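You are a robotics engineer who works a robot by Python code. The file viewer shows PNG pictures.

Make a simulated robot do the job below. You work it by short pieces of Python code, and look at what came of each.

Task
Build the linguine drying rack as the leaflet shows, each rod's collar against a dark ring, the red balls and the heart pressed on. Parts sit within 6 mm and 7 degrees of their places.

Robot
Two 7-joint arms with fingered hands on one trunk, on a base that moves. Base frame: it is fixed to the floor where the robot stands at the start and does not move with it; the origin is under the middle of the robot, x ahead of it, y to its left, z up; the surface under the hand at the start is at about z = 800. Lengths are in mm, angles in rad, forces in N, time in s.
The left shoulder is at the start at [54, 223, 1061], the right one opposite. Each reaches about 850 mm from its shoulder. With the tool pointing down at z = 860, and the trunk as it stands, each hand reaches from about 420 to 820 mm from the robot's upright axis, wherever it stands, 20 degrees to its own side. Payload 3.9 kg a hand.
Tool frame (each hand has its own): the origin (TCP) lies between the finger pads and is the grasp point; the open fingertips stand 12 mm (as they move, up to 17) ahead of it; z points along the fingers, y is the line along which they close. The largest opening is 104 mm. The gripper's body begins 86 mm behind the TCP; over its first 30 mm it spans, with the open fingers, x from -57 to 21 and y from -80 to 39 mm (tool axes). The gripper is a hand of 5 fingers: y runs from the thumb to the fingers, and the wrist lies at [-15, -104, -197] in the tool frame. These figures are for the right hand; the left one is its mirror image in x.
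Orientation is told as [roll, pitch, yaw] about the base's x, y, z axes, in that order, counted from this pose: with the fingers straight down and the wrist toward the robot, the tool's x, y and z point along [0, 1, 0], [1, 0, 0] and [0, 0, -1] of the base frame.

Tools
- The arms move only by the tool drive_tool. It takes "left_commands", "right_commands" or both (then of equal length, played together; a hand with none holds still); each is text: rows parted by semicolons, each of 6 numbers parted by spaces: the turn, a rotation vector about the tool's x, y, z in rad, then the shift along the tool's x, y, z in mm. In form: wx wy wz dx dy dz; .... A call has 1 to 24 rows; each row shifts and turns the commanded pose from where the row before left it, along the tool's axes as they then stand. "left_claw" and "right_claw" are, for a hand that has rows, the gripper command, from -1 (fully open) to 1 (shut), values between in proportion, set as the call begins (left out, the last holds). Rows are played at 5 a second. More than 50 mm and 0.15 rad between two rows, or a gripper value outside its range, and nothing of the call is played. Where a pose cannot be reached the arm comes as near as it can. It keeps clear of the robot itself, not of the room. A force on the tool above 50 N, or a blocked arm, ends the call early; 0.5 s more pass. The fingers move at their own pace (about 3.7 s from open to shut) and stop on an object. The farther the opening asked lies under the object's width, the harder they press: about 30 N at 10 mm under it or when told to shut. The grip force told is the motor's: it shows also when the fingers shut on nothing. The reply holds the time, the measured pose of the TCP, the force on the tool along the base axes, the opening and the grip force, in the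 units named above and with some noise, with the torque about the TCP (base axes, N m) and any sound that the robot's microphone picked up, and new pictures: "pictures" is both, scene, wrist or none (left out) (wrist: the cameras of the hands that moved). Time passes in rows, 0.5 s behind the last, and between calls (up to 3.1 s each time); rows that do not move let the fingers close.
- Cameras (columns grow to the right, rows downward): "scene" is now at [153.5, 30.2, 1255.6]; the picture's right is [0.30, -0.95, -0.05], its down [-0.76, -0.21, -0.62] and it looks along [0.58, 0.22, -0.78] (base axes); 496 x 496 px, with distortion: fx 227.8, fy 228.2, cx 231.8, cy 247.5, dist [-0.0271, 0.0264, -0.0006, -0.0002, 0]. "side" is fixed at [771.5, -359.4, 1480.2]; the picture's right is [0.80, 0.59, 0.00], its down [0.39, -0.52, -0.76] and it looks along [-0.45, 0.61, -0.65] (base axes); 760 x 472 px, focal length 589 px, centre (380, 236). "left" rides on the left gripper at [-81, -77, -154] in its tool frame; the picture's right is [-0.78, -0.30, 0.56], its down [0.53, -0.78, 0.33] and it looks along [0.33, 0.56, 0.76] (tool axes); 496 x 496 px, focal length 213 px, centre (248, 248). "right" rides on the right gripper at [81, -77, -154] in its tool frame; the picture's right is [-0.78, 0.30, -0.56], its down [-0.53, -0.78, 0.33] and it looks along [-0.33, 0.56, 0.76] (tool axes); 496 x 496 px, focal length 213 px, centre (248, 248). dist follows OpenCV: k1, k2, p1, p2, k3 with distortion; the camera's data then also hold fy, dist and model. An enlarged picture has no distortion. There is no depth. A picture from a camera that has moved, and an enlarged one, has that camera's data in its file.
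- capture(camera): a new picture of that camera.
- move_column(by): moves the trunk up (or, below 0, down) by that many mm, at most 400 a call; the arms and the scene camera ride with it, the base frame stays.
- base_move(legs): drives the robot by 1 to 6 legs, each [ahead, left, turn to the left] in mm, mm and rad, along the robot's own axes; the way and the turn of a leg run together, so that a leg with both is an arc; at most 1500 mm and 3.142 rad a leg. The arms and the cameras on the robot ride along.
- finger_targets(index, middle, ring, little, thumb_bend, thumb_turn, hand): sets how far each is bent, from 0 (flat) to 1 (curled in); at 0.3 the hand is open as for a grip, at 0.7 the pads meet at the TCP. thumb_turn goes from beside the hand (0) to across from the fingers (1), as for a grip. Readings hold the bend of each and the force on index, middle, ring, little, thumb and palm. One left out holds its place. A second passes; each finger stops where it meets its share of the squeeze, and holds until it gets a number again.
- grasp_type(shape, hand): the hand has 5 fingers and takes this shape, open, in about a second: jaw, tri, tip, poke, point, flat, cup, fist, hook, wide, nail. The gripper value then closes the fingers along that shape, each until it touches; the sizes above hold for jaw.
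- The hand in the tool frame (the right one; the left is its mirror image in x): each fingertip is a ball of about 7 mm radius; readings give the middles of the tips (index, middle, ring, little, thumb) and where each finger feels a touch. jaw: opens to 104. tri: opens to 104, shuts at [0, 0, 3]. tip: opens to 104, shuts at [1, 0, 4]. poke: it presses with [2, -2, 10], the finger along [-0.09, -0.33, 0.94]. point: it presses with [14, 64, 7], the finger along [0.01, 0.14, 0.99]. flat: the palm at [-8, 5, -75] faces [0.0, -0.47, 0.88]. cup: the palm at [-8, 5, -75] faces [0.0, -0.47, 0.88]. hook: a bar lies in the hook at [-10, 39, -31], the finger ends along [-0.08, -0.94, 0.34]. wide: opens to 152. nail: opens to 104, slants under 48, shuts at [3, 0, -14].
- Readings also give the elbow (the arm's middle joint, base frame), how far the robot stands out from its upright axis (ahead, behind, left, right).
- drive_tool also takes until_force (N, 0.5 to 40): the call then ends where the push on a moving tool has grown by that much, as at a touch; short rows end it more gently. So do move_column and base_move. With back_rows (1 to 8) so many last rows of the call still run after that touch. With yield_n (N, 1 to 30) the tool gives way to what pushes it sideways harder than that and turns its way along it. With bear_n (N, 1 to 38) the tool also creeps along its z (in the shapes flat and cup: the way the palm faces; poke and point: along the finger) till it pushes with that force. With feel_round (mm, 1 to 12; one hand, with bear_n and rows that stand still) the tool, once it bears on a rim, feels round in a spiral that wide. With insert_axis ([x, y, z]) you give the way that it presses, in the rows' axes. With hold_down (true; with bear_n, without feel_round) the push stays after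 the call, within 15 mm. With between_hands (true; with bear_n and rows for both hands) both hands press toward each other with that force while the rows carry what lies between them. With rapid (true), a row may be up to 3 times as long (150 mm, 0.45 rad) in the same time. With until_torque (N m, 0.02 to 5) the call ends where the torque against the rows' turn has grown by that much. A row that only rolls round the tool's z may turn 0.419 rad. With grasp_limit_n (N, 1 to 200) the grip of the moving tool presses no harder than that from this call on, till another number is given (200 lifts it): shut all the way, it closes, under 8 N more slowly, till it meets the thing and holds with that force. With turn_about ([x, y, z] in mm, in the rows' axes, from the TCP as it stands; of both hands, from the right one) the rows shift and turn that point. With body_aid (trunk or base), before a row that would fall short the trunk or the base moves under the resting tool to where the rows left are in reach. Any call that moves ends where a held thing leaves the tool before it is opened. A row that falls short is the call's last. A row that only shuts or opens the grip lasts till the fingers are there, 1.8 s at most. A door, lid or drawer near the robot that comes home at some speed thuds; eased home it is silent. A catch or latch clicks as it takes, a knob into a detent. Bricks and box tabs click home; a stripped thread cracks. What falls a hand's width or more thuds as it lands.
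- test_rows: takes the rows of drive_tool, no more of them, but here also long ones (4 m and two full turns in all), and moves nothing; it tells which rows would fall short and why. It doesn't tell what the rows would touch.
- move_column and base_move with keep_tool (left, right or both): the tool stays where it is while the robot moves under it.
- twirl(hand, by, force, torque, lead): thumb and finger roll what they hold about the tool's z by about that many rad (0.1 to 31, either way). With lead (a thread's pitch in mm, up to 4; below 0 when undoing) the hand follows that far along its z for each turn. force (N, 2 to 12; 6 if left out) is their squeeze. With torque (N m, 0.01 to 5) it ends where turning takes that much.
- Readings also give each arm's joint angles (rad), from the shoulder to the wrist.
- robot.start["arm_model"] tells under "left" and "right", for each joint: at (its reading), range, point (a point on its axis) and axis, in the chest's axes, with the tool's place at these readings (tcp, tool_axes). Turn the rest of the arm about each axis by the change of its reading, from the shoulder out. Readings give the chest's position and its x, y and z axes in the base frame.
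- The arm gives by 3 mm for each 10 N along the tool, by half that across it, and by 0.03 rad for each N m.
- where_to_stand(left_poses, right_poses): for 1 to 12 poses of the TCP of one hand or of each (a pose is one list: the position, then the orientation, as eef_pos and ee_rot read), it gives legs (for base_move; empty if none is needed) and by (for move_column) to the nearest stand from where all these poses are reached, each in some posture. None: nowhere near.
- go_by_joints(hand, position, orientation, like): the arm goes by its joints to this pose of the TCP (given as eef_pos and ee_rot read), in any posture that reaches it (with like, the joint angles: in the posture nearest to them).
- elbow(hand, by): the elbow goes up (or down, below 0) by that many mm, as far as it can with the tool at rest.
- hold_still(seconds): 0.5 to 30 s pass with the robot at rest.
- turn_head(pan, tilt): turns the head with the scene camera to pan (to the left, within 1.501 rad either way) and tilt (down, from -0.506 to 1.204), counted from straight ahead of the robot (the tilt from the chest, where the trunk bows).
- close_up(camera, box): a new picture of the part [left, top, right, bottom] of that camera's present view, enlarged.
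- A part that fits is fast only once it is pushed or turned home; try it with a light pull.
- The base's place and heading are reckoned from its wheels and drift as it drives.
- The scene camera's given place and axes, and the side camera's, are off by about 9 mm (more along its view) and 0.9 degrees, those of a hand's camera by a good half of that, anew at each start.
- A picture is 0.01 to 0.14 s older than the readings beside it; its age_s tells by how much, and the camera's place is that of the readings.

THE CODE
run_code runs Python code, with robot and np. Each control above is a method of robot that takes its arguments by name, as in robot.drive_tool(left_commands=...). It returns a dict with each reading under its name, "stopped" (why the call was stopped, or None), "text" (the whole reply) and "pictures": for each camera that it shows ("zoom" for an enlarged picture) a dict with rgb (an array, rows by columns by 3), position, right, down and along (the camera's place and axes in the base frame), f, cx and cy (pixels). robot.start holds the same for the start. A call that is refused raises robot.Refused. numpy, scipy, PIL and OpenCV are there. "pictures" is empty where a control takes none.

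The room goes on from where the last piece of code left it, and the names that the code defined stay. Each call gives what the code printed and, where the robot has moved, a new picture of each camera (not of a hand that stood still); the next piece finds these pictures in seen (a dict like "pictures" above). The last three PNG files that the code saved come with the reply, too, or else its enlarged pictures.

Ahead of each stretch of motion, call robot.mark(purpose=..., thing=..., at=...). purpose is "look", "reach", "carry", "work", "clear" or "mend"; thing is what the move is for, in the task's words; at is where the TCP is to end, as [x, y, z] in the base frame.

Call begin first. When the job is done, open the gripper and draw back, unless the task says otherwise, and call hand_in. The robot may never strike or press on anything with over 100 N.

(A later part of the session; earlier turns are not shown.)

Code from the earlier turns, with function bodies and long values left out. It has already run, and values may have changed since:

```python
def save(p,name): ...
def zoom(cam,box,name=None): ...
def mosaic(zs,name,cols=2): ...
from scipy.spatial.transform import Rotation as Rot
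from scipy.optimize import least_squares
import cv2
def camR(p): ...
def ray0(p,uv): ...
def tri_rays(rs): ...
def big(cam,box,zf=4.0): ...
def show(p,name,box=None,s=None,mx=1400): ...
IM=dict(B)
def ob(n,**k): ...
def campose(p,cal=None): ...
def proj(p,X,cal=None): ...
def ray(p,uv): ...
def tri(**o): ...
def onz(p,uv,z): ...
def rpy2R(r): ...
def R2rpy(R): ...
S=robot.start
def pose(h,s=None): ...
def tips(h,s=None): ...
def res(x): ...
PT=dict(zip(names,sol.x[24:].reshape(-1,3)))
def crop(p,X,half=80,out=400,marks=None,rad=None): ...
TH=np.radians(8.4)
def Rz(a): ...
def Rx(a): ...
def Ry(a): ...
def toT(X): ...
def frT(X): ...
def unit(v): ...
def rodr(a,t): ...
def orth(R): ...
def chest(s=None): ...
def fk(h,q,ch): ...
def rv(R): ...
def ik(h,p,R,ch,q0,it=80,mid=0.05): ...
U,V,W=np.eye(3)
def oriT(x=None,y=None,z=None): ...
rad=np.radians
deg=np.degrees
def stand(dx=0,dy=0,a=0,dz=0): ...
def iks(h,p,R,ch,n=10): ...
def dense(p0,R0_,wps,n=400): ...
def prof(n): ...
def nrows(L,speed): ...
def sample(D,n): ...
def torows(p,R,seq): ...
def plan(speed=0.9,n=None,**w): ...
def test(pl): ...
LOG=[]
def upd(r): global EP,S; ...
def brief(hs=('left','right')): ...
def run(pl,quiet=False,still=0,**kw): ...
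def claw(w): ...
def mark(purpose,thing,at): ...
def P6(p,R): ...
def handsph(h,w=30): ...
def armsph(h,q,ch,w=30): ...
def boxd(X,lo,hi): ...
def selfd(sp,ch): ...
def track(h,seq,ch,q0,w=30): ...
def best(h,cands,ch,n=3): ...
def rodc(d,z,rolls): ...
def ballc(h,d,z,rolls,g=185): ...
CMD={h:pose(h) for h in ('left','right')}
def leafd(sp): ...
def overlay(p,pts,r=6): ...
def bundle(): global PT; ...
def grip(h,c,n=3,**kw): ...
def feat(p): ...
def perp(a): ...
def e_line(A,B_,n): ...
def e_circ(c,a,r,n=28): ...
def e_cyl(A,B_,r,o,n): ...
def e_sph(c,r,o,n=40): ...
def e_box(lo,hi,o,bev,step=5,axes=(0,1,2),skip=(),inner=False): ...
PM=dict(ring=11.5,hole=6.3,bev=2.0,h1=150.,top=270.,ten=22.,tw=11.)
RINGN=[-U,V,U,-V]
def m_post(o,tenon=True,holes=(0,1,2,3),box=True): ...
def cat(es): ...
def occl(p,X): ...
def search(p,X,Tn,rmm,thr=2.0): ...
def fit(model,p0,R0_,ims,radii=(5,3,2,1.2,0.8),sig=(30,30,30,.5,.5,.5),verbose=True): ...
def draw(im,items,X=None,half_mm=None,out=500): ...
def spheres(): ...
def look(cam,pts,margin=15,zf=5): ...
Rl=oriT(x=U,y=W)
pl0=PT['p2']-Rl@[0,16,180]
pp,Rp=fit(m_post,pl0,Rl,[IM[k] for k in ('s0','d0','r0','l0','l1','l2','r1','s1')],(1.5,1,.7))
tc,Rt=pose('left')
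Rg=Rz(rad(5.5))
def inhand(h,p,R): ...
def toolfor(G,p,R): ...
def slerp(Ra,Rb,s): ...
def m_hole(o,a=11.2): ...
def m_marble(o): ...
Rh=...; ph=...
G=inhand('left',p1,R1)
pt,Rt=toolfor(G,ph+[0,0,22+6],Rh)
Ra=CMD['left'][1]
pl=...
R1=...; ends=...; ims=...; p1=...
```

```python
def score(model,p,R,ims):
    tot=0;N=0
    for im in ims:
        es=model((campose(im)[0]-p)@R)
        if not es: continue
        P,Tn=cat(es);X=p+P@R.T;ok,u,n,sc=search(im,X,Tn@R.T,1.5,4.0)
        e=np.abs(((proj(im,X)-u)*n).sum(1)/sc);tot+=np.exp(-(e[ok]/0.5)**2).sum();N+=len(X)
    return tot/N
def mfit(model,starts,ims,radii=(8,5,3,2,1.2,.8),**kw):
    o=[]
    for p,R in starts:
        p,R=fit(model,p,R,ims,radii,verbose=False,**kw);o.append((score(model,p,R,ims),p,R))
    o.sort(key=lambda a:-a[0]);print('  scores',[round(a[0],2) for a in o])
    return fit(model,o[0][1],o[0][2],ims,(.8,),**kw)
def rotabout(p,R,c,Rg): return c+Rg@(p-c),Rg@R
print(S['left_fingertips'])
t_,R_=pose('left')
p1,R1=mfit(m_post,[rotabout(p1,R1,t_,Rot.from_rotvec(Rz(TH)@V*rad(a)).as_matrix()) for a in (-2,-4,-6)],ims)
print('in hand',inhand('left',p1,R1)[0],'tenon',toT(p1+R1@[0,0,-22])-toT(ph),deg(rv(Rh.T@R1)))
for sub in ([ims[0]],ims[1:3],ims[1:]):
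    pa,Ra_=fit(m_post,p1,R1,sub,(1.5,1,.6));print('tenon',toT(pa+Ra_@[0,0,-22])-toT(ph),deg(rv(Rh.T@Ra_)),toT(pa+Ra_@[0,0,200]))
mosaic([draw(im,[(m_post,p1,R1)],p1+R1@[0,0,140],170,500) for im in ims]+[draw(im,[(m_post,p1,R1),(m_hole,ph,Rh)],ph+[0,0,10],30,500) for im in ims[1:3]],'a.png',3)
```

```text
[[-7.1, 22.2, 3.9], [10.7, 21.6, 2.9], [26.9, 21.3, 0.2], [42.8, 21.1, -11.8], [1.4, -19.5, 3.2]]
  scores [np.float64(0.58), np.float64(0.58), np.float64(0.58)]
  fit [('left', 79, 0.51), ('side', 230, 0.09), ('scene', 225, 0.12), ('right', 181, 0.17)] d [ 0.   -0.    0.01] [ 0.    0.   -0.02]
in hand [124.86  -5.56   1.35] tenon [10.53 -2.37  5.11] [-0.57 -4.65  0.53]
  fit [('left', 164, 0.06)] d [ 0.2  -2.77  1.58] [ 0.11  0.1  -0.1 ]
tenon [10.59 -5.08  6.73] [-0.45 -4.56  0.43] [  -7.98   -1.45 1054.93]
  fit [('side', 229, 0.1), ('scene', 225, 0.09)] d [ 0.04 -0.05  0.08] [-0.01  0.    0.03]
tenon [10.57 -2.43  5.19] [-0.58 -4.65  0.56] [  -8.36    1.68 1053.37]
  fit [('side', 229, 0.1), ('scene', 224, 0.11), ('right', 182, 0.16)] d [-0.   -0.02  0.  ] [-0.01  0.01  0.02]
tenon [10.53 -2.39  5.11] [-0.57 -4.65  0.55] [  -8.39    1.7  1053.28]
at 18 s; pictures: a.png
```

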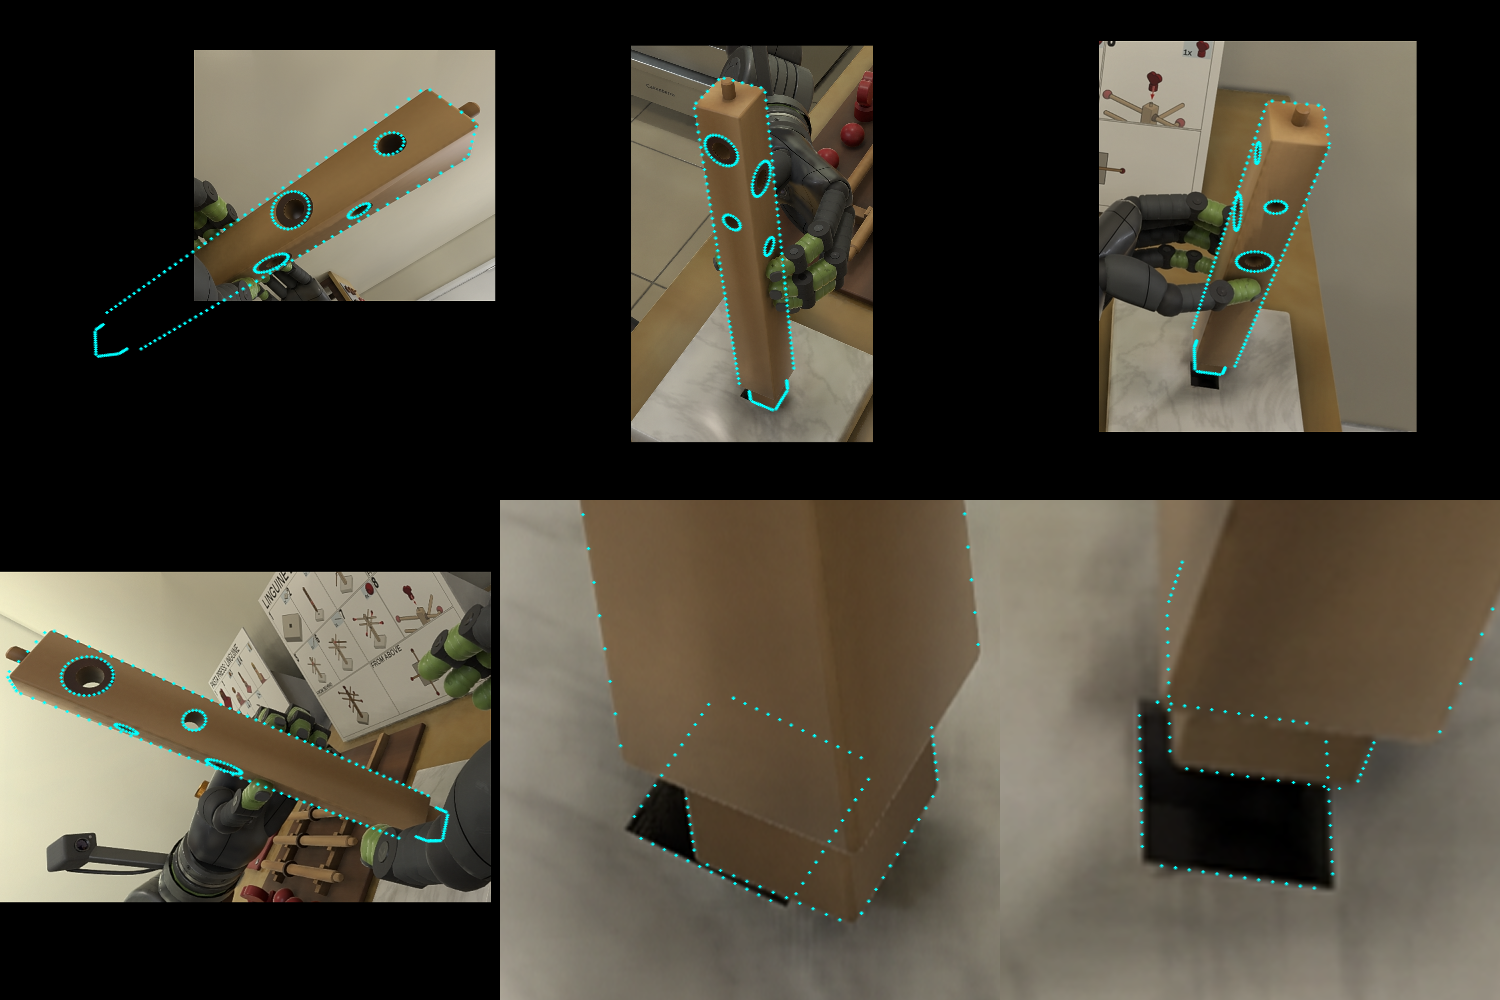

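```python
def delta(h,p,R,pd,Rd):
    Rg=Rd@R.T;c,Rc=CMD[h];return pd+Rg@(c-p),Rg@Rc
def postlook(p1,R1,radii=(4,2,1.2,.7),tenon=True,cams=('side','scene')):
    ends=np.array([p1+R1@[0,0,-30],p1+R1@[0,0,275]])
    ims=[look(c,ends,18,{'side':4,'scene':6}.get(c,3)) for c in cams]
    m=lambda o:m_post(o,tenon)
    p1,R1=fit(m,p1,R1,ims,radii)
    print('tenon',toT(p1+R1@[0,0,-22])-toT(ph),deg(rv(Rh.T@R1)))
    mosaic([draw(im,[(m,p1,R1)],p1+R1@[0,0,140],150,450) for im in ims]+[draw(im,[(m,p1,R1),(m_hole,ph,Rh)],ph+[0,0,10],30,450) for im in ims],'a.png',len(ims))
    return p1,R1,ims
p1,R1=fit(m_post,p1,R1,ims[1:3],(1,.6))
pd=ph+[0,0,22+2.0]
pl=plan(left=[delta('left',p1,R1,pd,Rh)],n=3)
if 'every row' in test(pl)['text']:
    run(pl);print(S['left_fingertips'])
    p1,R1,ims=postlook(pd,Rh)
```

```text
fit [('side', 229, 0.1), ('scene', 225, 0.09)] d [ 0.04 -0.06  0.08] [-0.01  0.    0.03]
every row is in reach
left fingertips at the last pose, as now bent (base frame): [[514.0, -29.0, 983.0], [515.0, -28.0, 965.0], [515.0, -25.0, 949.0], [512.0, -13.0, 933.0], [474.0, -34.0, 974.0]]
t 18.7 stopped: None
  > left joints allow a turn about the tool's z of: [1.92, 0.0]
  left T [  2.83   1.92 976.  ] err [ 1.5  -2.14  0.42] [-0.06 -0.13 -0.07] F [-0.23 -0.17 -1.8 ] M [0.03 0.01 0.  ]
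    w 25.5 gf 30.2 ff [14.9, 6.3, 3.7, 2.6, 27.4, 0.0] q [ 0.52  0.54 -1.06  1.6   1.32  0.16  0.94] elb [-266.  452. 1014.]
[[-5.9, 22.5, 4.4], [9.8, 22.1, 3.1], [26.9, 21.3, 0.2], [42.8, 21.1, -11.8], [1.4, -19.5, 3.2]]
  fit [('side', 230, 0.09), ('scene', 227, 0.13)] d [ 1.    1.15 -0.96] [ 0.24 -0.19  0.16]
tenon [1.07 1.24 1.04] [ 0.24 -0.19  0.16]
at 19 s; pictures: scene, left, side, a.png
```

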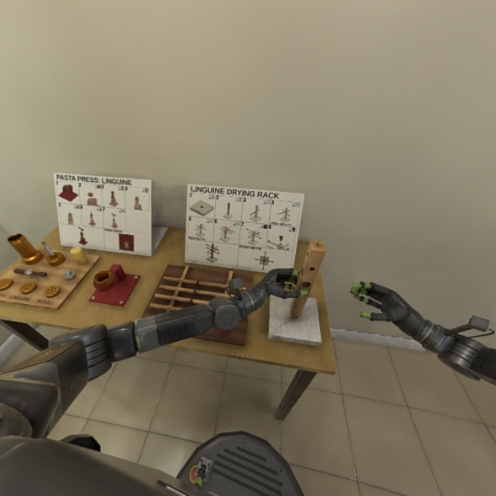

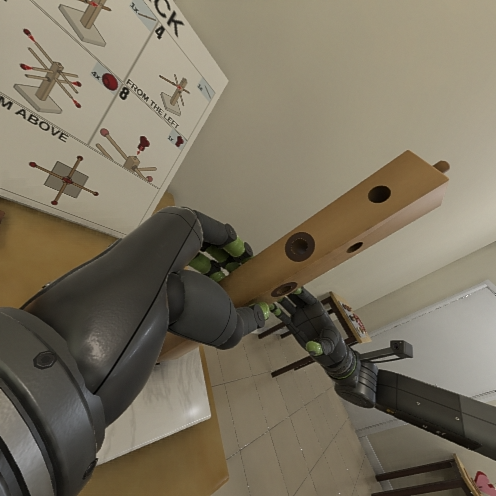

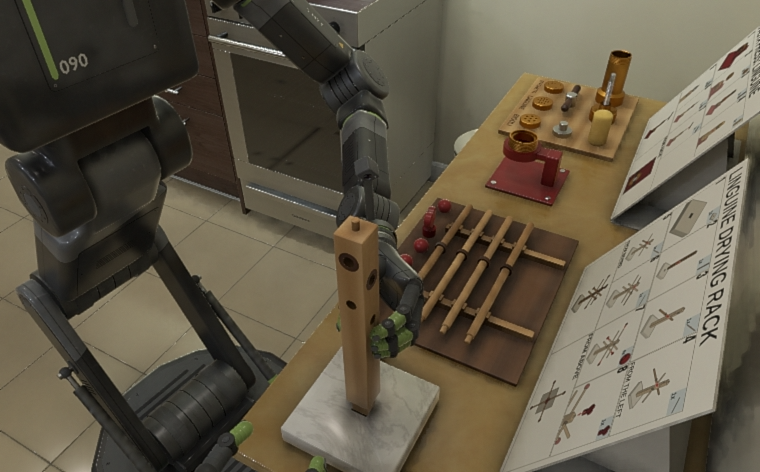

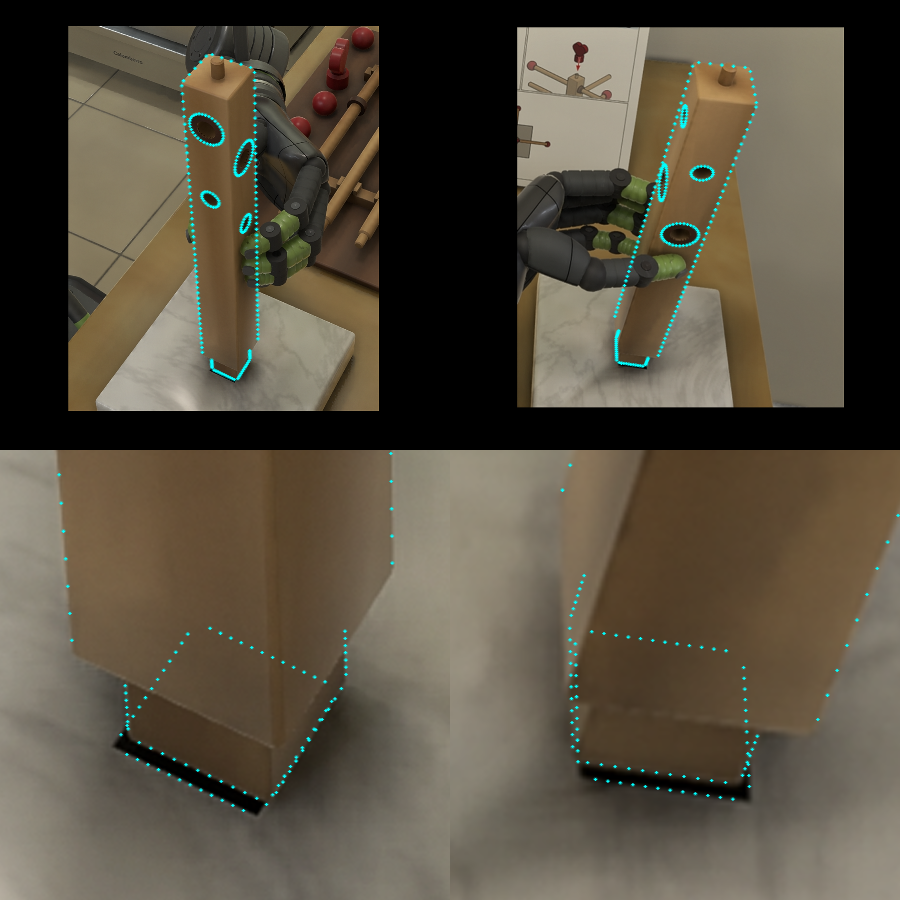

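```python
c,Rc=delta('left',p1,R1,ph+[0,0,23.0],Rh)
mark('carry','post',c-[0,0,23])
seq=[(c-[0,0,d],Rc) for d in (0,0.2,1.2,3,6,10,14,18,21,23)]
run({'left':seq},until_force=5)
dz=pose('left')[0][2]-976.0
p1,R1,ims=postlook(ph+[0,0,23+dz],Rh,tenon=False)
```

```text
t 20.5 stopped: stopped in row 6 (left hand): the force on the tool changed by as much as was asked; the commanded pose now lies on the row's line, as far along as the tool got
  > left joints allow a turn about the tool's z of: [1.92, 0.0]
  > stopped in row 6 (left hand): the force on the tool changed by as much as was asked; the commanded pose now lies on the row's line, as far along as the tool got
  left T [  2.95   2.71 973.6 ] err [ 2.2  -0.72 21.06] [0.18 0.25 0.08] F [ 0.89 -0.13 -0.2 ] M [-0.05  0.01  0.  ]
    w 25.5 gf 30.8 ff [16.1, 7.1, 3.3, 1.5, 27.4, 0.0] q [ 0.51  0.53 -1.06  1.6   1.32  0.16  0.94] elb [-269.  453. 1010.]
  fit [('side', 194, 0.09), ('scene', 199, 0.1)] d [-5.97  0.17  0.79] [ 0.07  2.92 -0.36]
tenon [-7.1   0.21 -0.58] [ 0.07  2.92 -0.36]
at 21 s; pictures: scene, side, a.png
```

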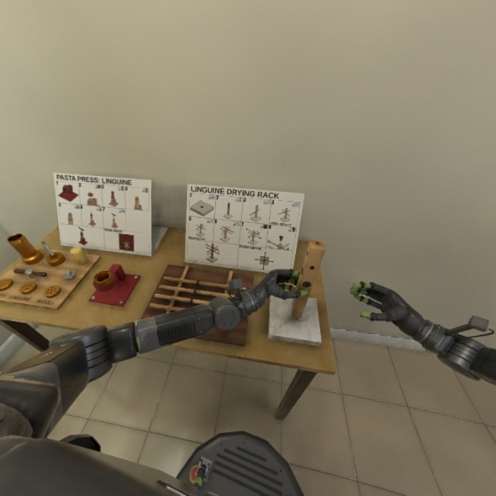

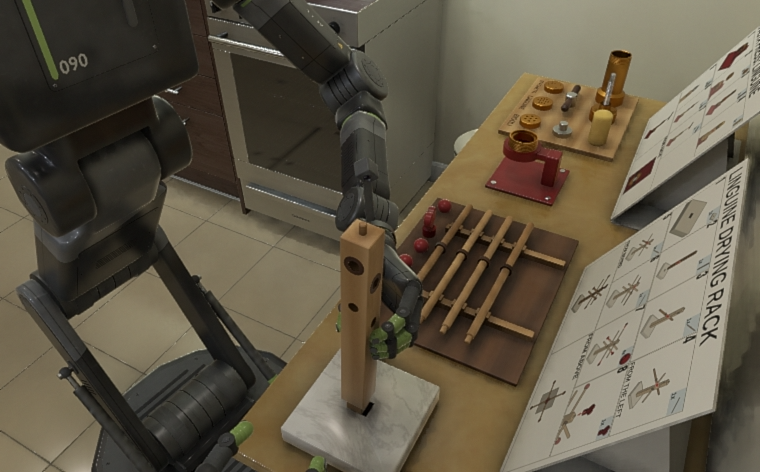

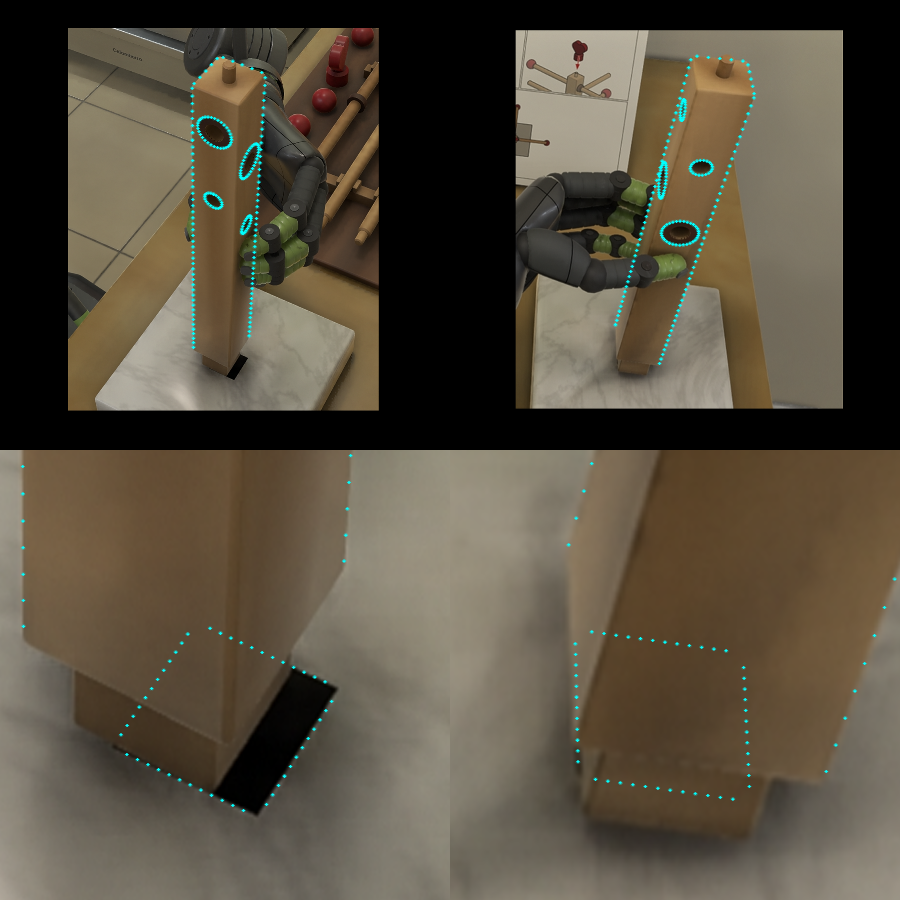

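```python
for s in LOG[-4:]: print(s['clock'],s['left_fingertips'],s['left_bend'],s['left_finger forces'])
print(S['text'])
def inhand_cam(p1,R1):
    im=look('left',[p1+R1@[0,0,130],p1+R1@[0,0,275]],20,2)
    pa,Ra_=fit(lambda o:m_post(o,False),p1,R1,[im],(5,3,2,1,.6))
    g=inhand('left',pa,Ra_);print('in hand',g[0],deg(rv(g[1]@np.array([[0,1,0],[0,0,-1],[-1,0,0.]]))));return g
g=inhand_cam(p1,R1)
upd(robot.hold_still(seconds=0.5));brief(['left']);print(S['left_fingertips'])
g=inhand_cam(p1,R1)
```

```text
13.4 [[-5.6, 24.7, 4.3], [10.0, 22.9, 2.7], [26.4, 20.6, -1.1], [43.1, 20.2, -12.0], [-1.7, -17.6, 2.0]] [0.57, 0.58, 0.6, 0.62, 0.61, 1.0] [16.1, 6.6, 3.0, 0.9, 26.6, 0.0]
17.7 [[-7.1, 22.2, 3.9], [10.7, 21.6, 2.9], [26.9, 21.3, 0.2], [42.8, 21.1, -11.8], [1.4, -19.5, 3.2]] [0.59, 0.59, 0.59, 0.61, 0.62, 1.0] [15.0, 6.3, 4.2, 2.2, 27.8, 0.0]
18.7 [[-5.9, 22.5, 4.4], [9.8, 22.1, 3.1], [26.9, 21.3, 0.2], [42.8, 21.1, -11.8], [1.4, -19.5, 3.2]] [0.59, 0.59, 0.59, 0.61, 0.62, 1.0] [14.9, 6.3, 3.7, 2.6, 27.4, 0.0]
20.5 [[-4.7, 22.8, 4.2], [9.8, 22.1, 3.1], [26.8, 20.5, -0.1], [43.2, 19.3, -12.0], [-0.2, -17.8, 4.1]] [0.58, 0.59, 0.6, 0.62, 0.61, 1.0] [16.1, 7.1, 3.3, 1.5, 27.4, 0.0]
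clock: 20.5
left_eef_pos: [494.3, -28.9, 973.6]
left_ee_rot: [-1.563, -0.016, 0.135]
left_force: [0.9, 0.0, -0.2]
left_torque: [-0.05, 0.0, 0.0]
left_grip_width: 25.5
left_grip_force: 30.8
left_shape: jaw
left_bend: [0.58, 0.59, 0.6, 0.62, 0.61, 1.0]
left_finger forces: [16.1, 7.1, 3.3, 1.5, 27.4, 0.0]
left_fingertips: [[-4.7, 22.8, 4.2], [9.8, 22.1, 3.1], [26.8, 20.5, -0.1], [43.2, 19.3, -12.0], [-0.2, -17.8, 4.1]]
left_touch: [[-4.9, 18.3, 4.5], [10.2, 17.9, 2.5], [26.9, 16.0, -0.2], [43.4, 14.9, -12.0], [-0.1, -15.1, 2.8]]
left_joint angles: [0.513, 0.534, -1.058, 1.602, 1.321, 0.157, 0.942]
left_elbow: [159.1, 376.3, 1009.8]
right_eef_pos: [512.9, -180.5, 952.1]
right_ee_rot: [1.566, -0.002, 0.148]
right_force: [-0.6, -0.5, 0.9]
right_torque: [-0.02, 0.02, 0.05]
right_grip_width: 71.3
right_grip_force: 0.0
right_shape: jaw
right_bend: [0.43, 0.43, 0.43, 0.43, 0.43, 0.99]
right_finger forces: [0.0, 0.0, 0.1, 0.0, 0.1, 0.1]
right_fingertips: [[6.2, 41.6, 4.5], [-11.2, 42.1, 4.1], [-27.8, 42.5, -0.2], [-41.7, 44.2, -13.0], [-0.3, -43.0, 2.7]]
right_joint angles: [1.225, 0.759, -2.169, 1.091, -2.272, -1.065, -1.047]
right_elbow: [238.7, -437.7, 1165.9]
left joints allow a turn about the tool's z of: [1.92, 0.0]
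trunk travel left (down, up): [-374.0, 18.0]
robot x, y, heading: [1.0, -1.3, 0.002]
stands out: [588.0, 315.0, 452.0, 514.0]
chest position: [-27.4, -0.8, 1259.9]
chest axes: [[1.0, 0.0, -0.0033], [0.0, 1.0, 0.0008], [0.0033, -0.0008, 1.0]]
head pan, tilt: [0.311, 0.754]
stopped in row 6 (left hand): the force on the tool changed by as much as was asked; the commanded pose now lies on the row's line, as far along as the tool got
  fit [('left', 164, 0.08)] d [ 0.5  -2.28  1.28] [-0.03 -0.06 -0.09]
in hand [123.85 -11.31   3.95] [-0.12 -0.42 -3.79]
t 21.0 stopped: None
  left T [  2.77   2.84 973.7 ] err [-0.18  0.13  0.1 ] [-0.11  0.   -0.  ] F [ 0.67  0.41 -0.1 ] M [-0.03 -0.05 -0.03]
    w 25.5 gf 30.1 ff [15.6, 6.7, 3.1, 2.3, 27.2, 0.1] q [ 0.51  0.53 -1.06  1.6   1.32  0.16  0.94] elb [-269.  453. 1010.]
[[-4.7, 22.8, 4.2], [11.6, 21.8, 2.7], [26.8, 20.5, -0.1], [43.2, 19.3, -12.0], [-0.2, -17.8, 4.1]]
  fit [('left', 164, 0.08)] d [ 0.46 -2.2   1.36] [-0.02 -0.13 -0.03]
in hand [123.88 -11.16   3.76] [-0.18 -0.3  -3.72]
at 21 s; pictures: scene, side, 200_zoom.png, 203_zoom.png
```

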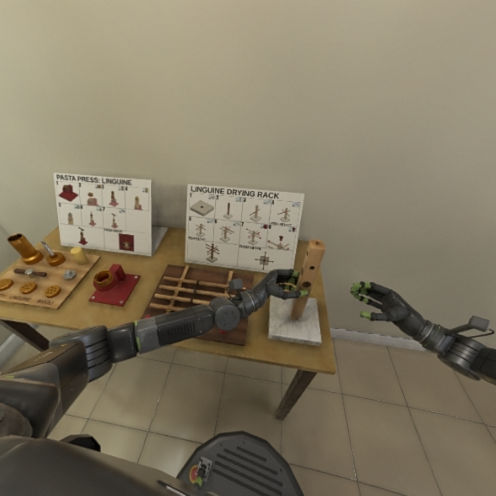

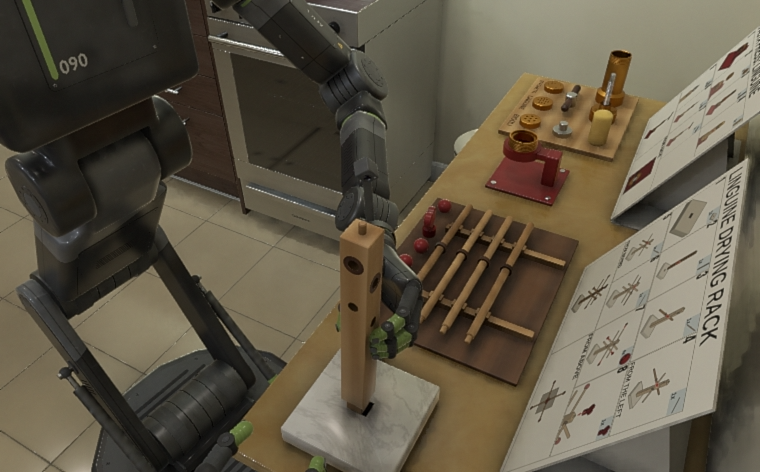

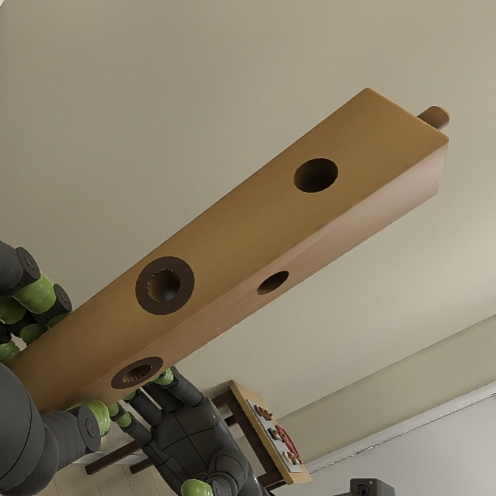

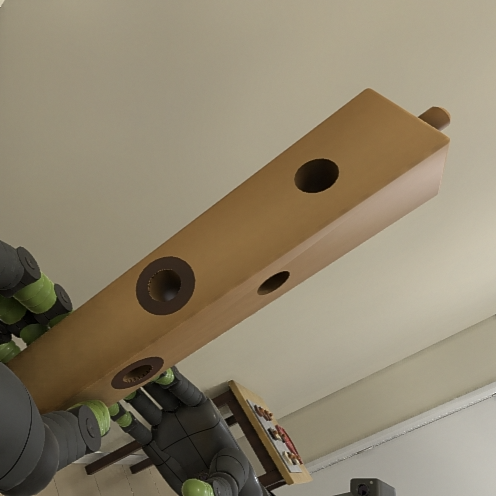

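```python
def Rw(ax,a): return Rot.from_rotvec(Rz(TH)@unit(ax)*rad(a)).as_matrix()
c,Rc=CMD['left']
seq=[(c-[0,0,d],Rw(V,a)@Rc) for a,d in ((-1,0),(-2,0.2),(-2.8,0.4),(-3.3,0.7),(-3.5,1.5),(-3.5,3.5),(-3.3,6),(-3.0,9))]
run({'left':seq},until_force=5);print(S['left_fingertips'])
dz=pose('left')[0][2]-976.0
p1,R1,ims=postlook(ph+[0,0,23+dz],Rh,(6,4,2,1.2,.7),tenon=False)
```

```text
t 23.1 stopped: stopped in row 8 (left hand): the force on the tool changed by as much as was asked; the commanded pose now lies on the row's line, as far along as the tool got
  > left joints allow a turn about the tool's z of: [1.745, 0.0]
  > stopped in row 8 (left hand): the force on the tool changed by as much as was asked; the commanded pose now lies on the row's line, as far along as the tool got
  left T [  0.27   3.71 972.3 ] err [-2.68  1.    7.7 ] [-0.15 -0.21  0.05] F [-0.43 -0.85  2.7 ] M [-0.01  0.11  0.01]
    w 25.0 gf 29.7 ff [16.8, 5.6, 3.4, 0.3, 26.7, 0.0] q [ 0.55  0.55 -1.13  1.58  1.25  0.24  1.  ] elb [-258.  454. 1022.]
[[-6.9, 23.6, 3.2], [10.2, 21.4, 2.7], [27.1, 20.8, -0.2], [42.1, 19.2, -12.1], [-2.0, -18.7, 3.1]]
  fit [('side', 193, 0.09), ('scene', 196, 0.08)] d [-5.53 -0.01  2.27] [-0.04  2.33 -0.48]
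tenon [-6.43 -0.01 -0.41] [-0.04  2.33 -0.48]
at 23 s; pictures: scene, left, side, a.png
```

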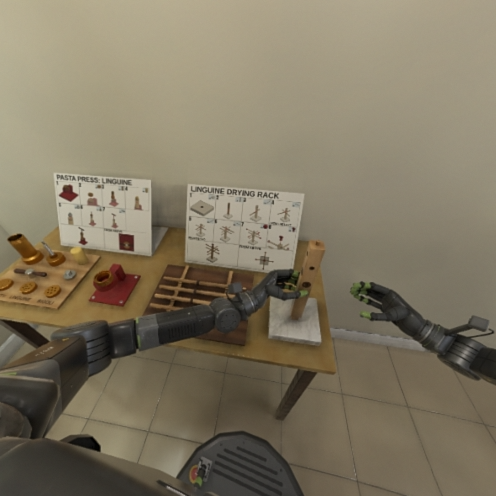

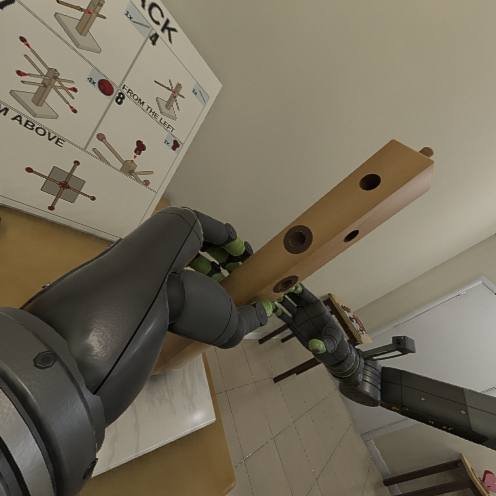

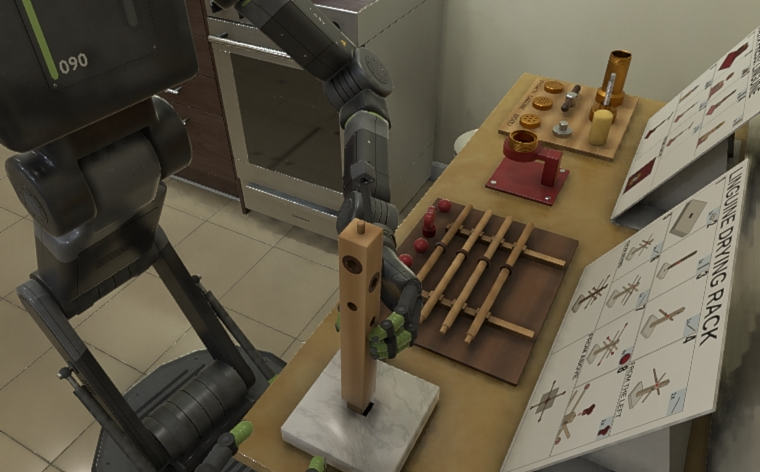

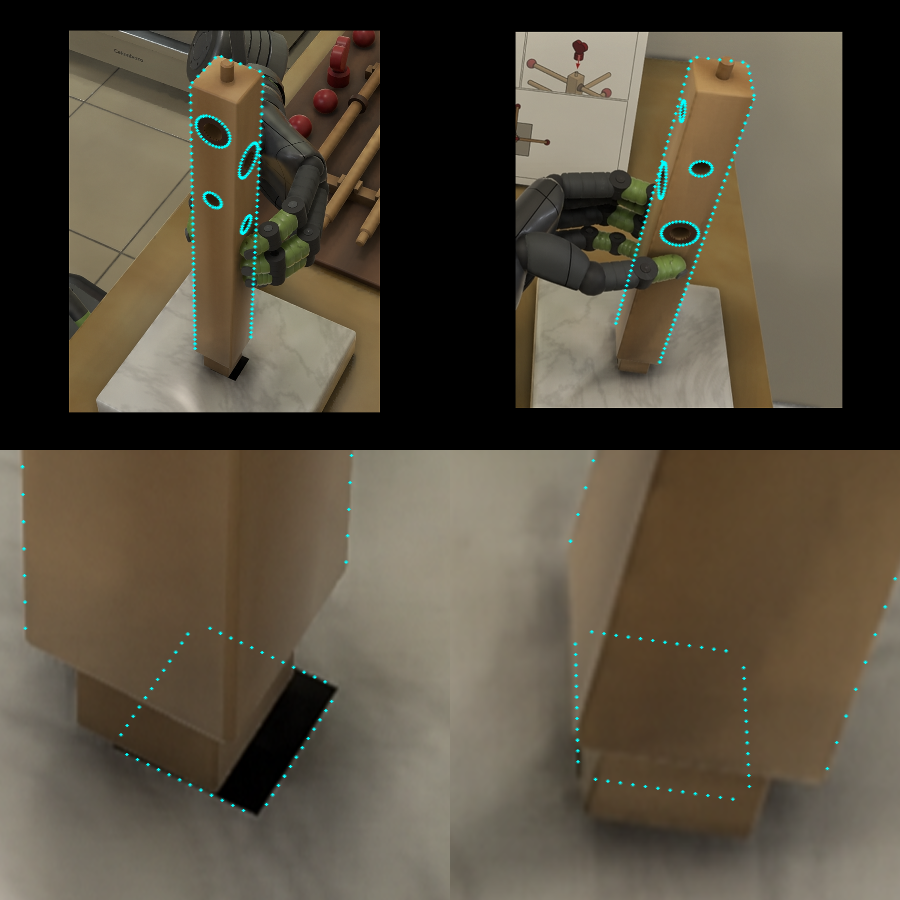

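```python
c,Rc=CMD['left']
seq=[(c+[0,0,d],Rc) for d in (0.7,1.4,2.0,2.0)]
run({'left':seq});print(S['left_fingertips'])
p1,R1,ims=postlook(*rotabout(p1,R1,c,Rw(V,-1.3)),(6,4,2,1.2,.7),tenon=False)
```

```text
t 24.2 stopped: None
  > left joints allow a turn about the tool's z of: [1.745, 0.0]
  left T [ -0.95   2.98 973.3 ] err [-1.22 -0.73 -1.  ] [ 0.11 -0.12 -0.11] F [ 0.2   0.68 -1.8 ] M [0.01 0.01 0.04]
    w 25.1 gf 30.0 ff [14.3, 6.9, 4.7, 2.0, 28.0, 0.0] q [ 0.55  0.55 -1.12  1.58  1.26  0.24  0.99] elb [-258.  454. 1022.]
[[-5.7, 21.5, 3.9], [10.8, 22.1, 3.2], [27.5, 20.9, 0.2], [42.3, 20.5, -13.1], [0.2, -17.7, 2.9]]
  fit [('side', 193, 0.07), ('scene', 196, 0.09)] d [ 3.83  1.23 -0.1 ] [ 0.43 -1.9  -0.01]
tenon [ 1.45  1.34 -0.71] [ 0.39 -0.87 -0.49]
at 24 s; pictures: scene, side, a.png
```

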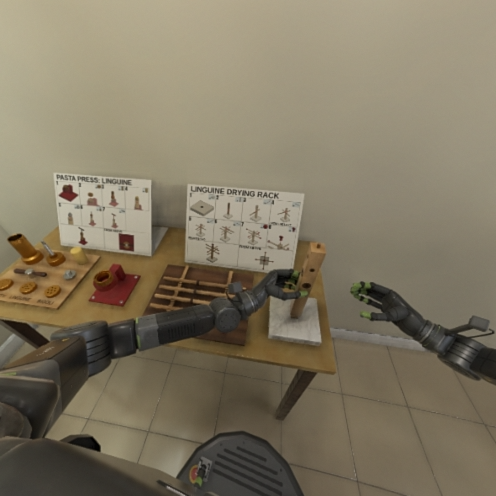

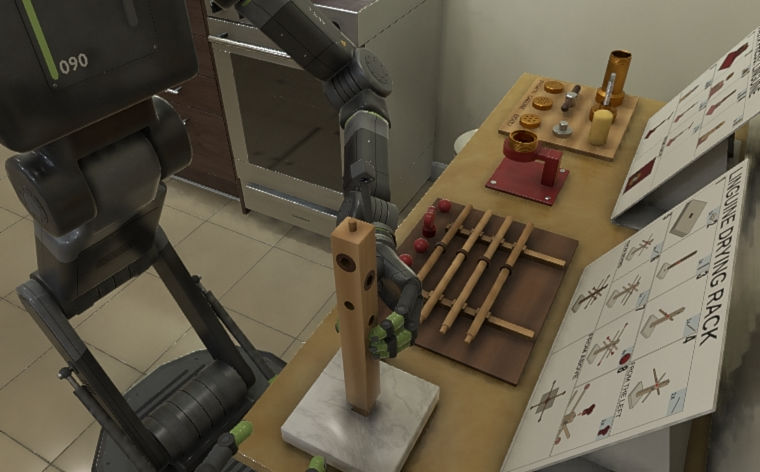

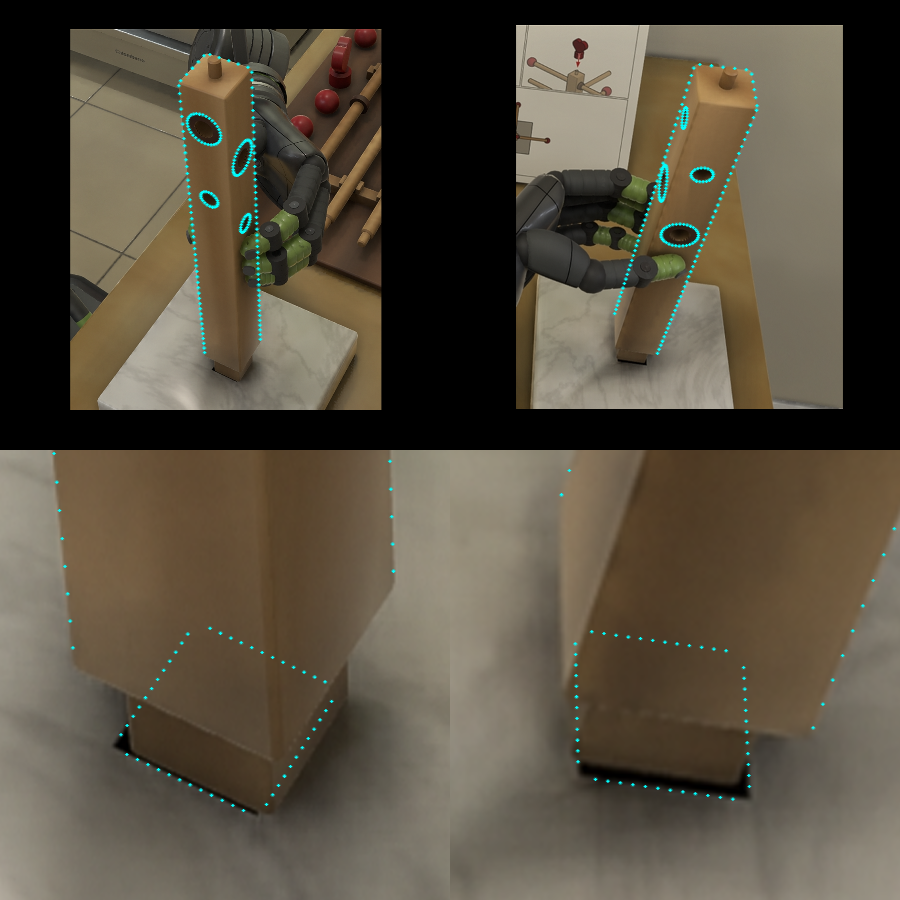

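```python
c,Rc=CMD['left']
p1,R1=fit(m_post,p1,R1,ims,(1,.6));print(toT(p1+R1@[0,0,-22])-toT(ph))
pd=ph+Rz(TH)@[0.3,-0.1,22-0.7]
tg=delta('left',p1,R1,pd,Rw(V,-0.3)@Rh)
run({'left':[tg,tg]});print(S['left_fingertips'])
p1,R1,ims=postlook(pd,Rh,(3,2,1.2,.7),tenon=True)
```

```text
fit [('side', 228, 0.1), ('scene', 232, 0.1)] d [ 0.33 -0.17 -0.02] [-0.05 -0.09  0.04]
[ 1.81  1.15 -0.73]
t 24.6 stopped: None
  > left joints allow a turn about the tool's z of: [1.745, 0.0]
  left T [  0.19   3.22 974.2 ] err [-0.38 -0.13 -0.12] [ 0.   -0.26  0.04] F [-0.56  0.29 -3.  ] M [ 0.01  0.02 -0.02]
    w 25.0 gf 30.1 ff [14.3, 6.9, 5.0, 1.9, 28.3, 0.0] q [ 0.54  0.54 -1.11  1.58  1.27  0.23  0.98] elb [-264.  448. 1014.]
[[-6.9, 21.9, 3.6], [10.8, 22.1, 3.2], [27.5, 20.9, 0.2], [41.6, 21.0, -13.3], [1.3, -19.2, 3.3]]
  fit [('side', 229, 0.1), ('scene', 225, 0.14)] d [2.29 0.03 0.1 ] [-0.24 -1.04 -0.17]
tenon [ 2.98 -0.16 -0.6 ] [-0.24 -1.04 -0.17]
at 25 s; pictures: scene, side, a.png
```

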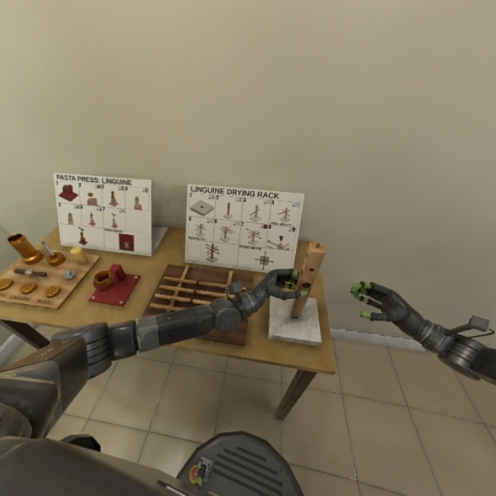

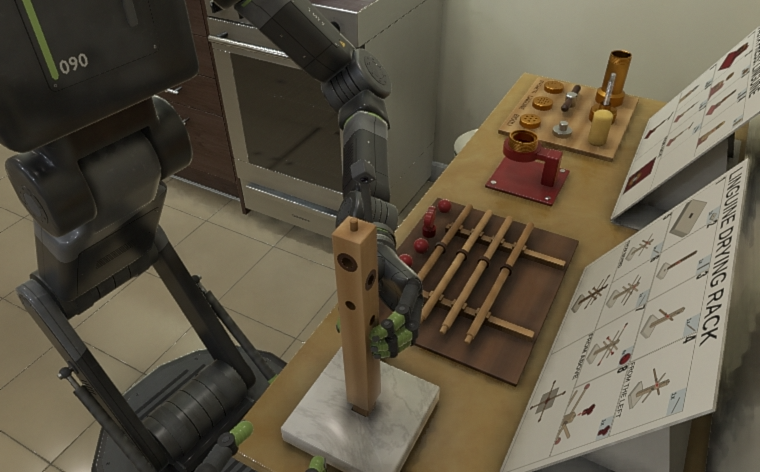

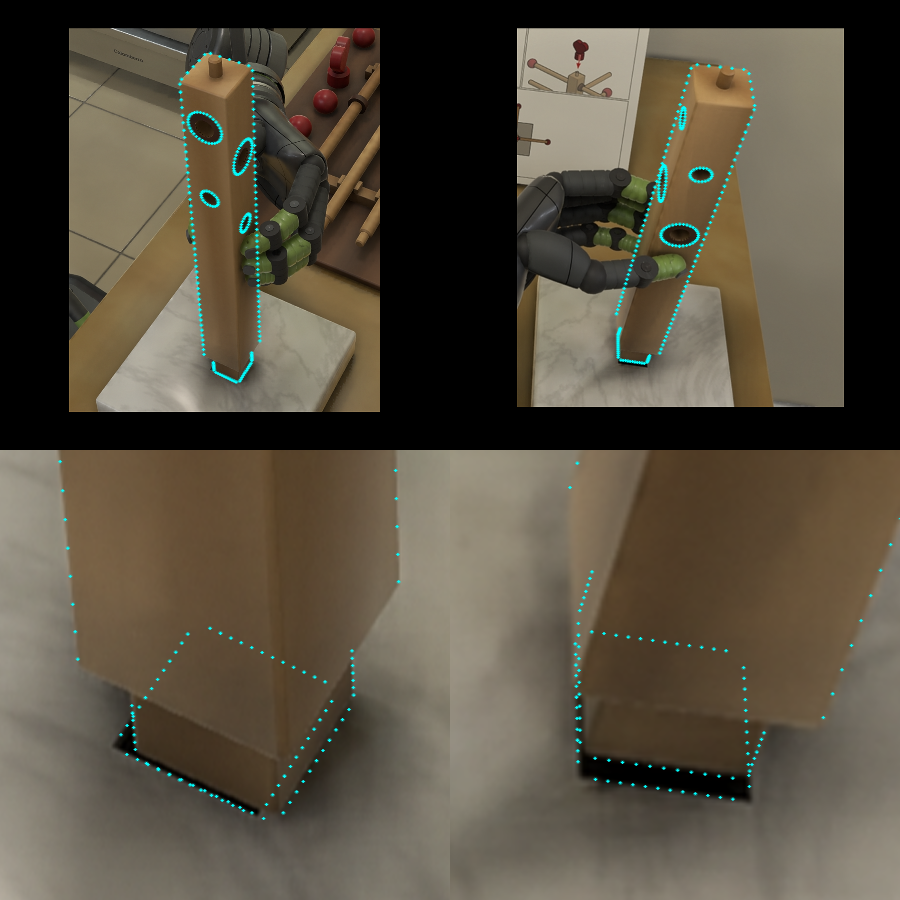

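```python
c,Rc=CMD['left']
seq=[(c-[0,0,d],Rw(V,a)@Rc) for a,d in ((0.15,0.5),(0.3,1.0),(0.45,1.5),(0.6,2.0),(0.7,2.6),(0.8,3.3),(0.8,4.5),(0.8,6),(0.8,8))]
run({'left':seq},until_force=4.5);print(S['left_fingertips'])
dz=pose('left')[0][2]-974.2
p1,R1,ims=postlook(ph+[0,0,21.4+dz*.8],Rh,(6,4,2,1.2,.7),tenon=False)
```

```text
t 26.2 stopped: stopped in row 6 (left hand): the force on the tool changed by as much as was asked; the commanded pose now lies on the row's line, as far along as the tool got
  > left joints allow a turn about the tool's z of: [1.745, 0.0]
  > stopped in row 6 (left hand): the force on the tool changed by as much as was asked; the commanded pose now lies on the row's line, as far along as the tool got
  left T [  1.37   0.92 973.4 ] err [ 0.8  -2.42  7.08] [-0.11 -0.71 -0.02] F [ 0.69 -0.81  1.2 ] M [ 0.   -0.12  0.  ]
    w 24.8 gf 29.7 ff [13.9, 6.0, 4.8, 1.9, 26.3, 0.0] q [ 0.54  0.54 -1.1   1.58  1.27  0.23  0.98] elb [-263.  448. 1011.]
[[-6.9, 21.9, 3.6], [9.3, 21.8, 3.5], [27.8, 22.6, -0.2], [42.6, 21.5, -12.5], [1.3, -19.2, 3.3]]
  fit [('side', 194, 0.09), ('scene', 195, 0.08)] d [ 4.42 -0.71  0.81] [ 0.02 -1.97  0.41]
tenon [ 5.17 -0.7  -0.42] [ 0.02 -1.97  0.41]
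at 26 s; pictures: scene, side, a.png
```

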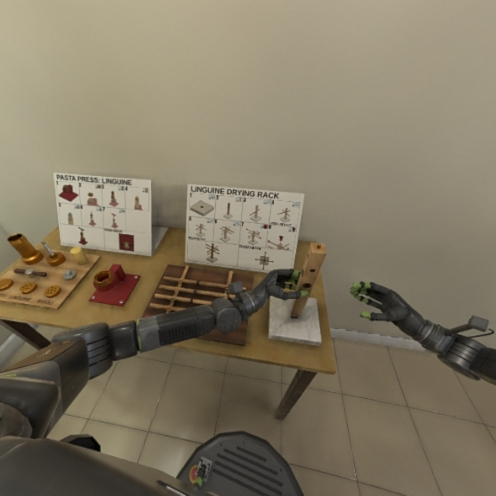

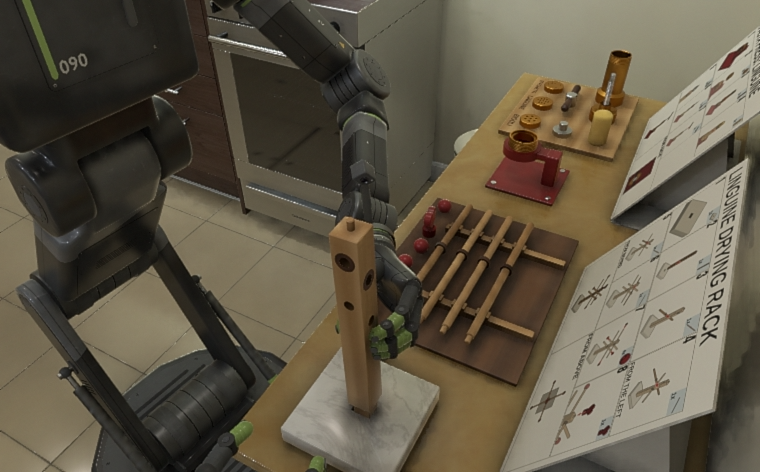

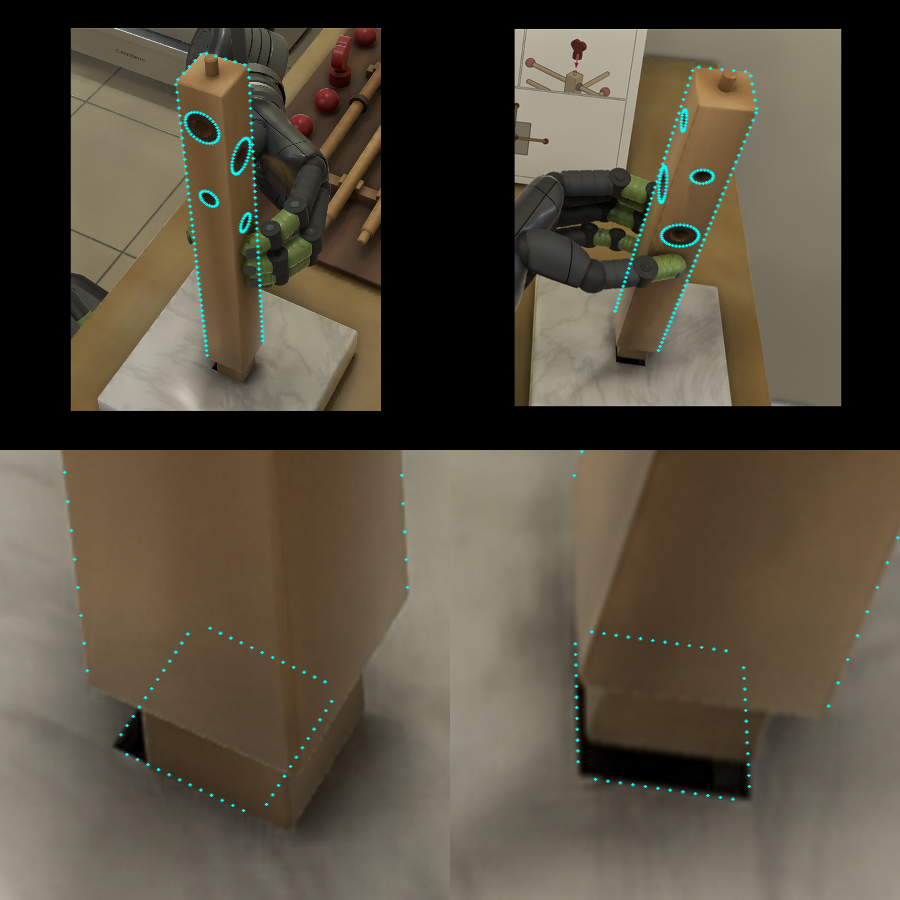

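```python
for s in LOG: print(s['clock'],s['chest position'],s['chest axes'][2],toT(s['right_eef_pos']),s['right_ee_rot'],toT(s['left_eef_pos']),s['left_ee_rot'])
cs=[]
for c in ('side','scene','right'):
    im=look(c,[ph+[0,0,8]],8,12);cs.append(draw(im,[],ph+[0,0,8],25,600))
for k in ('d_marb','r_marb','s_marb'): cs.append(draw(IM[k],[],ph,20,600))
mosaic([(np.sqrt(c/255.)*255).astype('uint8') for c in cs],'a.png',3)
```

```text
3.6 [-28.4, 1.6, 1258.0] [0.0028, 0.0018, 1.0] [ -54.58   14.24 1025.8 ] [0.0, 0.003, 0.0] [  10.24  475.11 1111.6 ] [-0.003, 0.002, 0.0]
7.2 [-27.2, 2.8, 1261.2] [0.0032, 0.0012, 1.0] [ -54.55   15.14 1026.  ] [0.0, 0.003, 0.0] [128.52 317.75 934.9 ] [-0.002, 0.005, 0.147]
11.0 [-27.5, -0.1, 1261.1] [0.0032, -0.0001, 1.0] [  -1.36 -148.28  953.  ] [1.566, -0.002, 0.148] [127.89 316.93 836.5 ] [-0.002, 0.005, 0.147]
13.4 [-27.4, 0.0, 1261.0] [0.0033, 0.0, 1.0] [  -1.27 -148.39  952.9 ] [1.566, -0.002, 0.148] [127.92 317.13 836.3 ] [-0.002, 0.003, 0.147]
17.7 [-27.4, -0.8, 1260.0] [0.0033, -0.0008, 1.0] [  -1.   -149.95  952.3 ] [1.566, -0.004, 0.148] [  0.22   0.69 978.7 ] [-1.567, -0.105, 0.142]
18.7 [-27.2, -0.8, 1260.0] [0.0034, -0.0008, 1.0] [  -0.71 -150.09  952.2 ] [1.566, -0.002, 0.148] [  2.83   1.92 976.  ] [-1.563, -0.026, 0.135]
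20.5 [-27.4, -0.8, 1259.9] [0.0033, -0.0008, 1.0] [  -0.8  -149.98  952.1 ] [1.566, -0.002, 0.148] [  2.95   2.71 973.6 ] [-1.563, -0.016, 0.135]
21.0 [-27.4, -0.8, 1260.0] [0.0033, -0.0008, 1.0] [  -0.81 -150.08  952.3 ] [1.566, -0.002, 0.148] [  2.77   2.84 973.7 ] [-1.565, -0.016, 0.135]
23.1 [-27.8, -0.8, 1260.0] [0.0029, -0.0008, 1.0] [  -0.81 -150.08  952.2 ] [1.566, -0.002, 0.148] [  0.27   3.71 972.3 ] [-1.565, -0.072, 0.136]
24.2 [-27.4, -0.8, 1260.0] [0.0033, -0.0008, 1.0] [  -0.81 -150.08  952.3 ] [1.566, -0.004, 0.148] [ -0.95   2.98 973.3 ] [-1.563, -0.074, 0.134]
24.6 [-27.3, -0.8, 1260.0] [0.0033, -0.0008, 1.0] [  -0.81 -150.08  952.4 ] [1.566, -0.004, 0.148] [  0.19   3.22 974.2 ] [-1.571, -0.065, 0.145]
26.2 [-27.6, -0.7, 1260.0] [0.0031, -0.0007, 1.0] [  -0.88 -149.87  952.2 ] [1.566, -0.002, 0.148] [  1.37   0.92 973.4 ] [-1.573, -0.059, 0.144]
at 26 s; pictures: a.png
```

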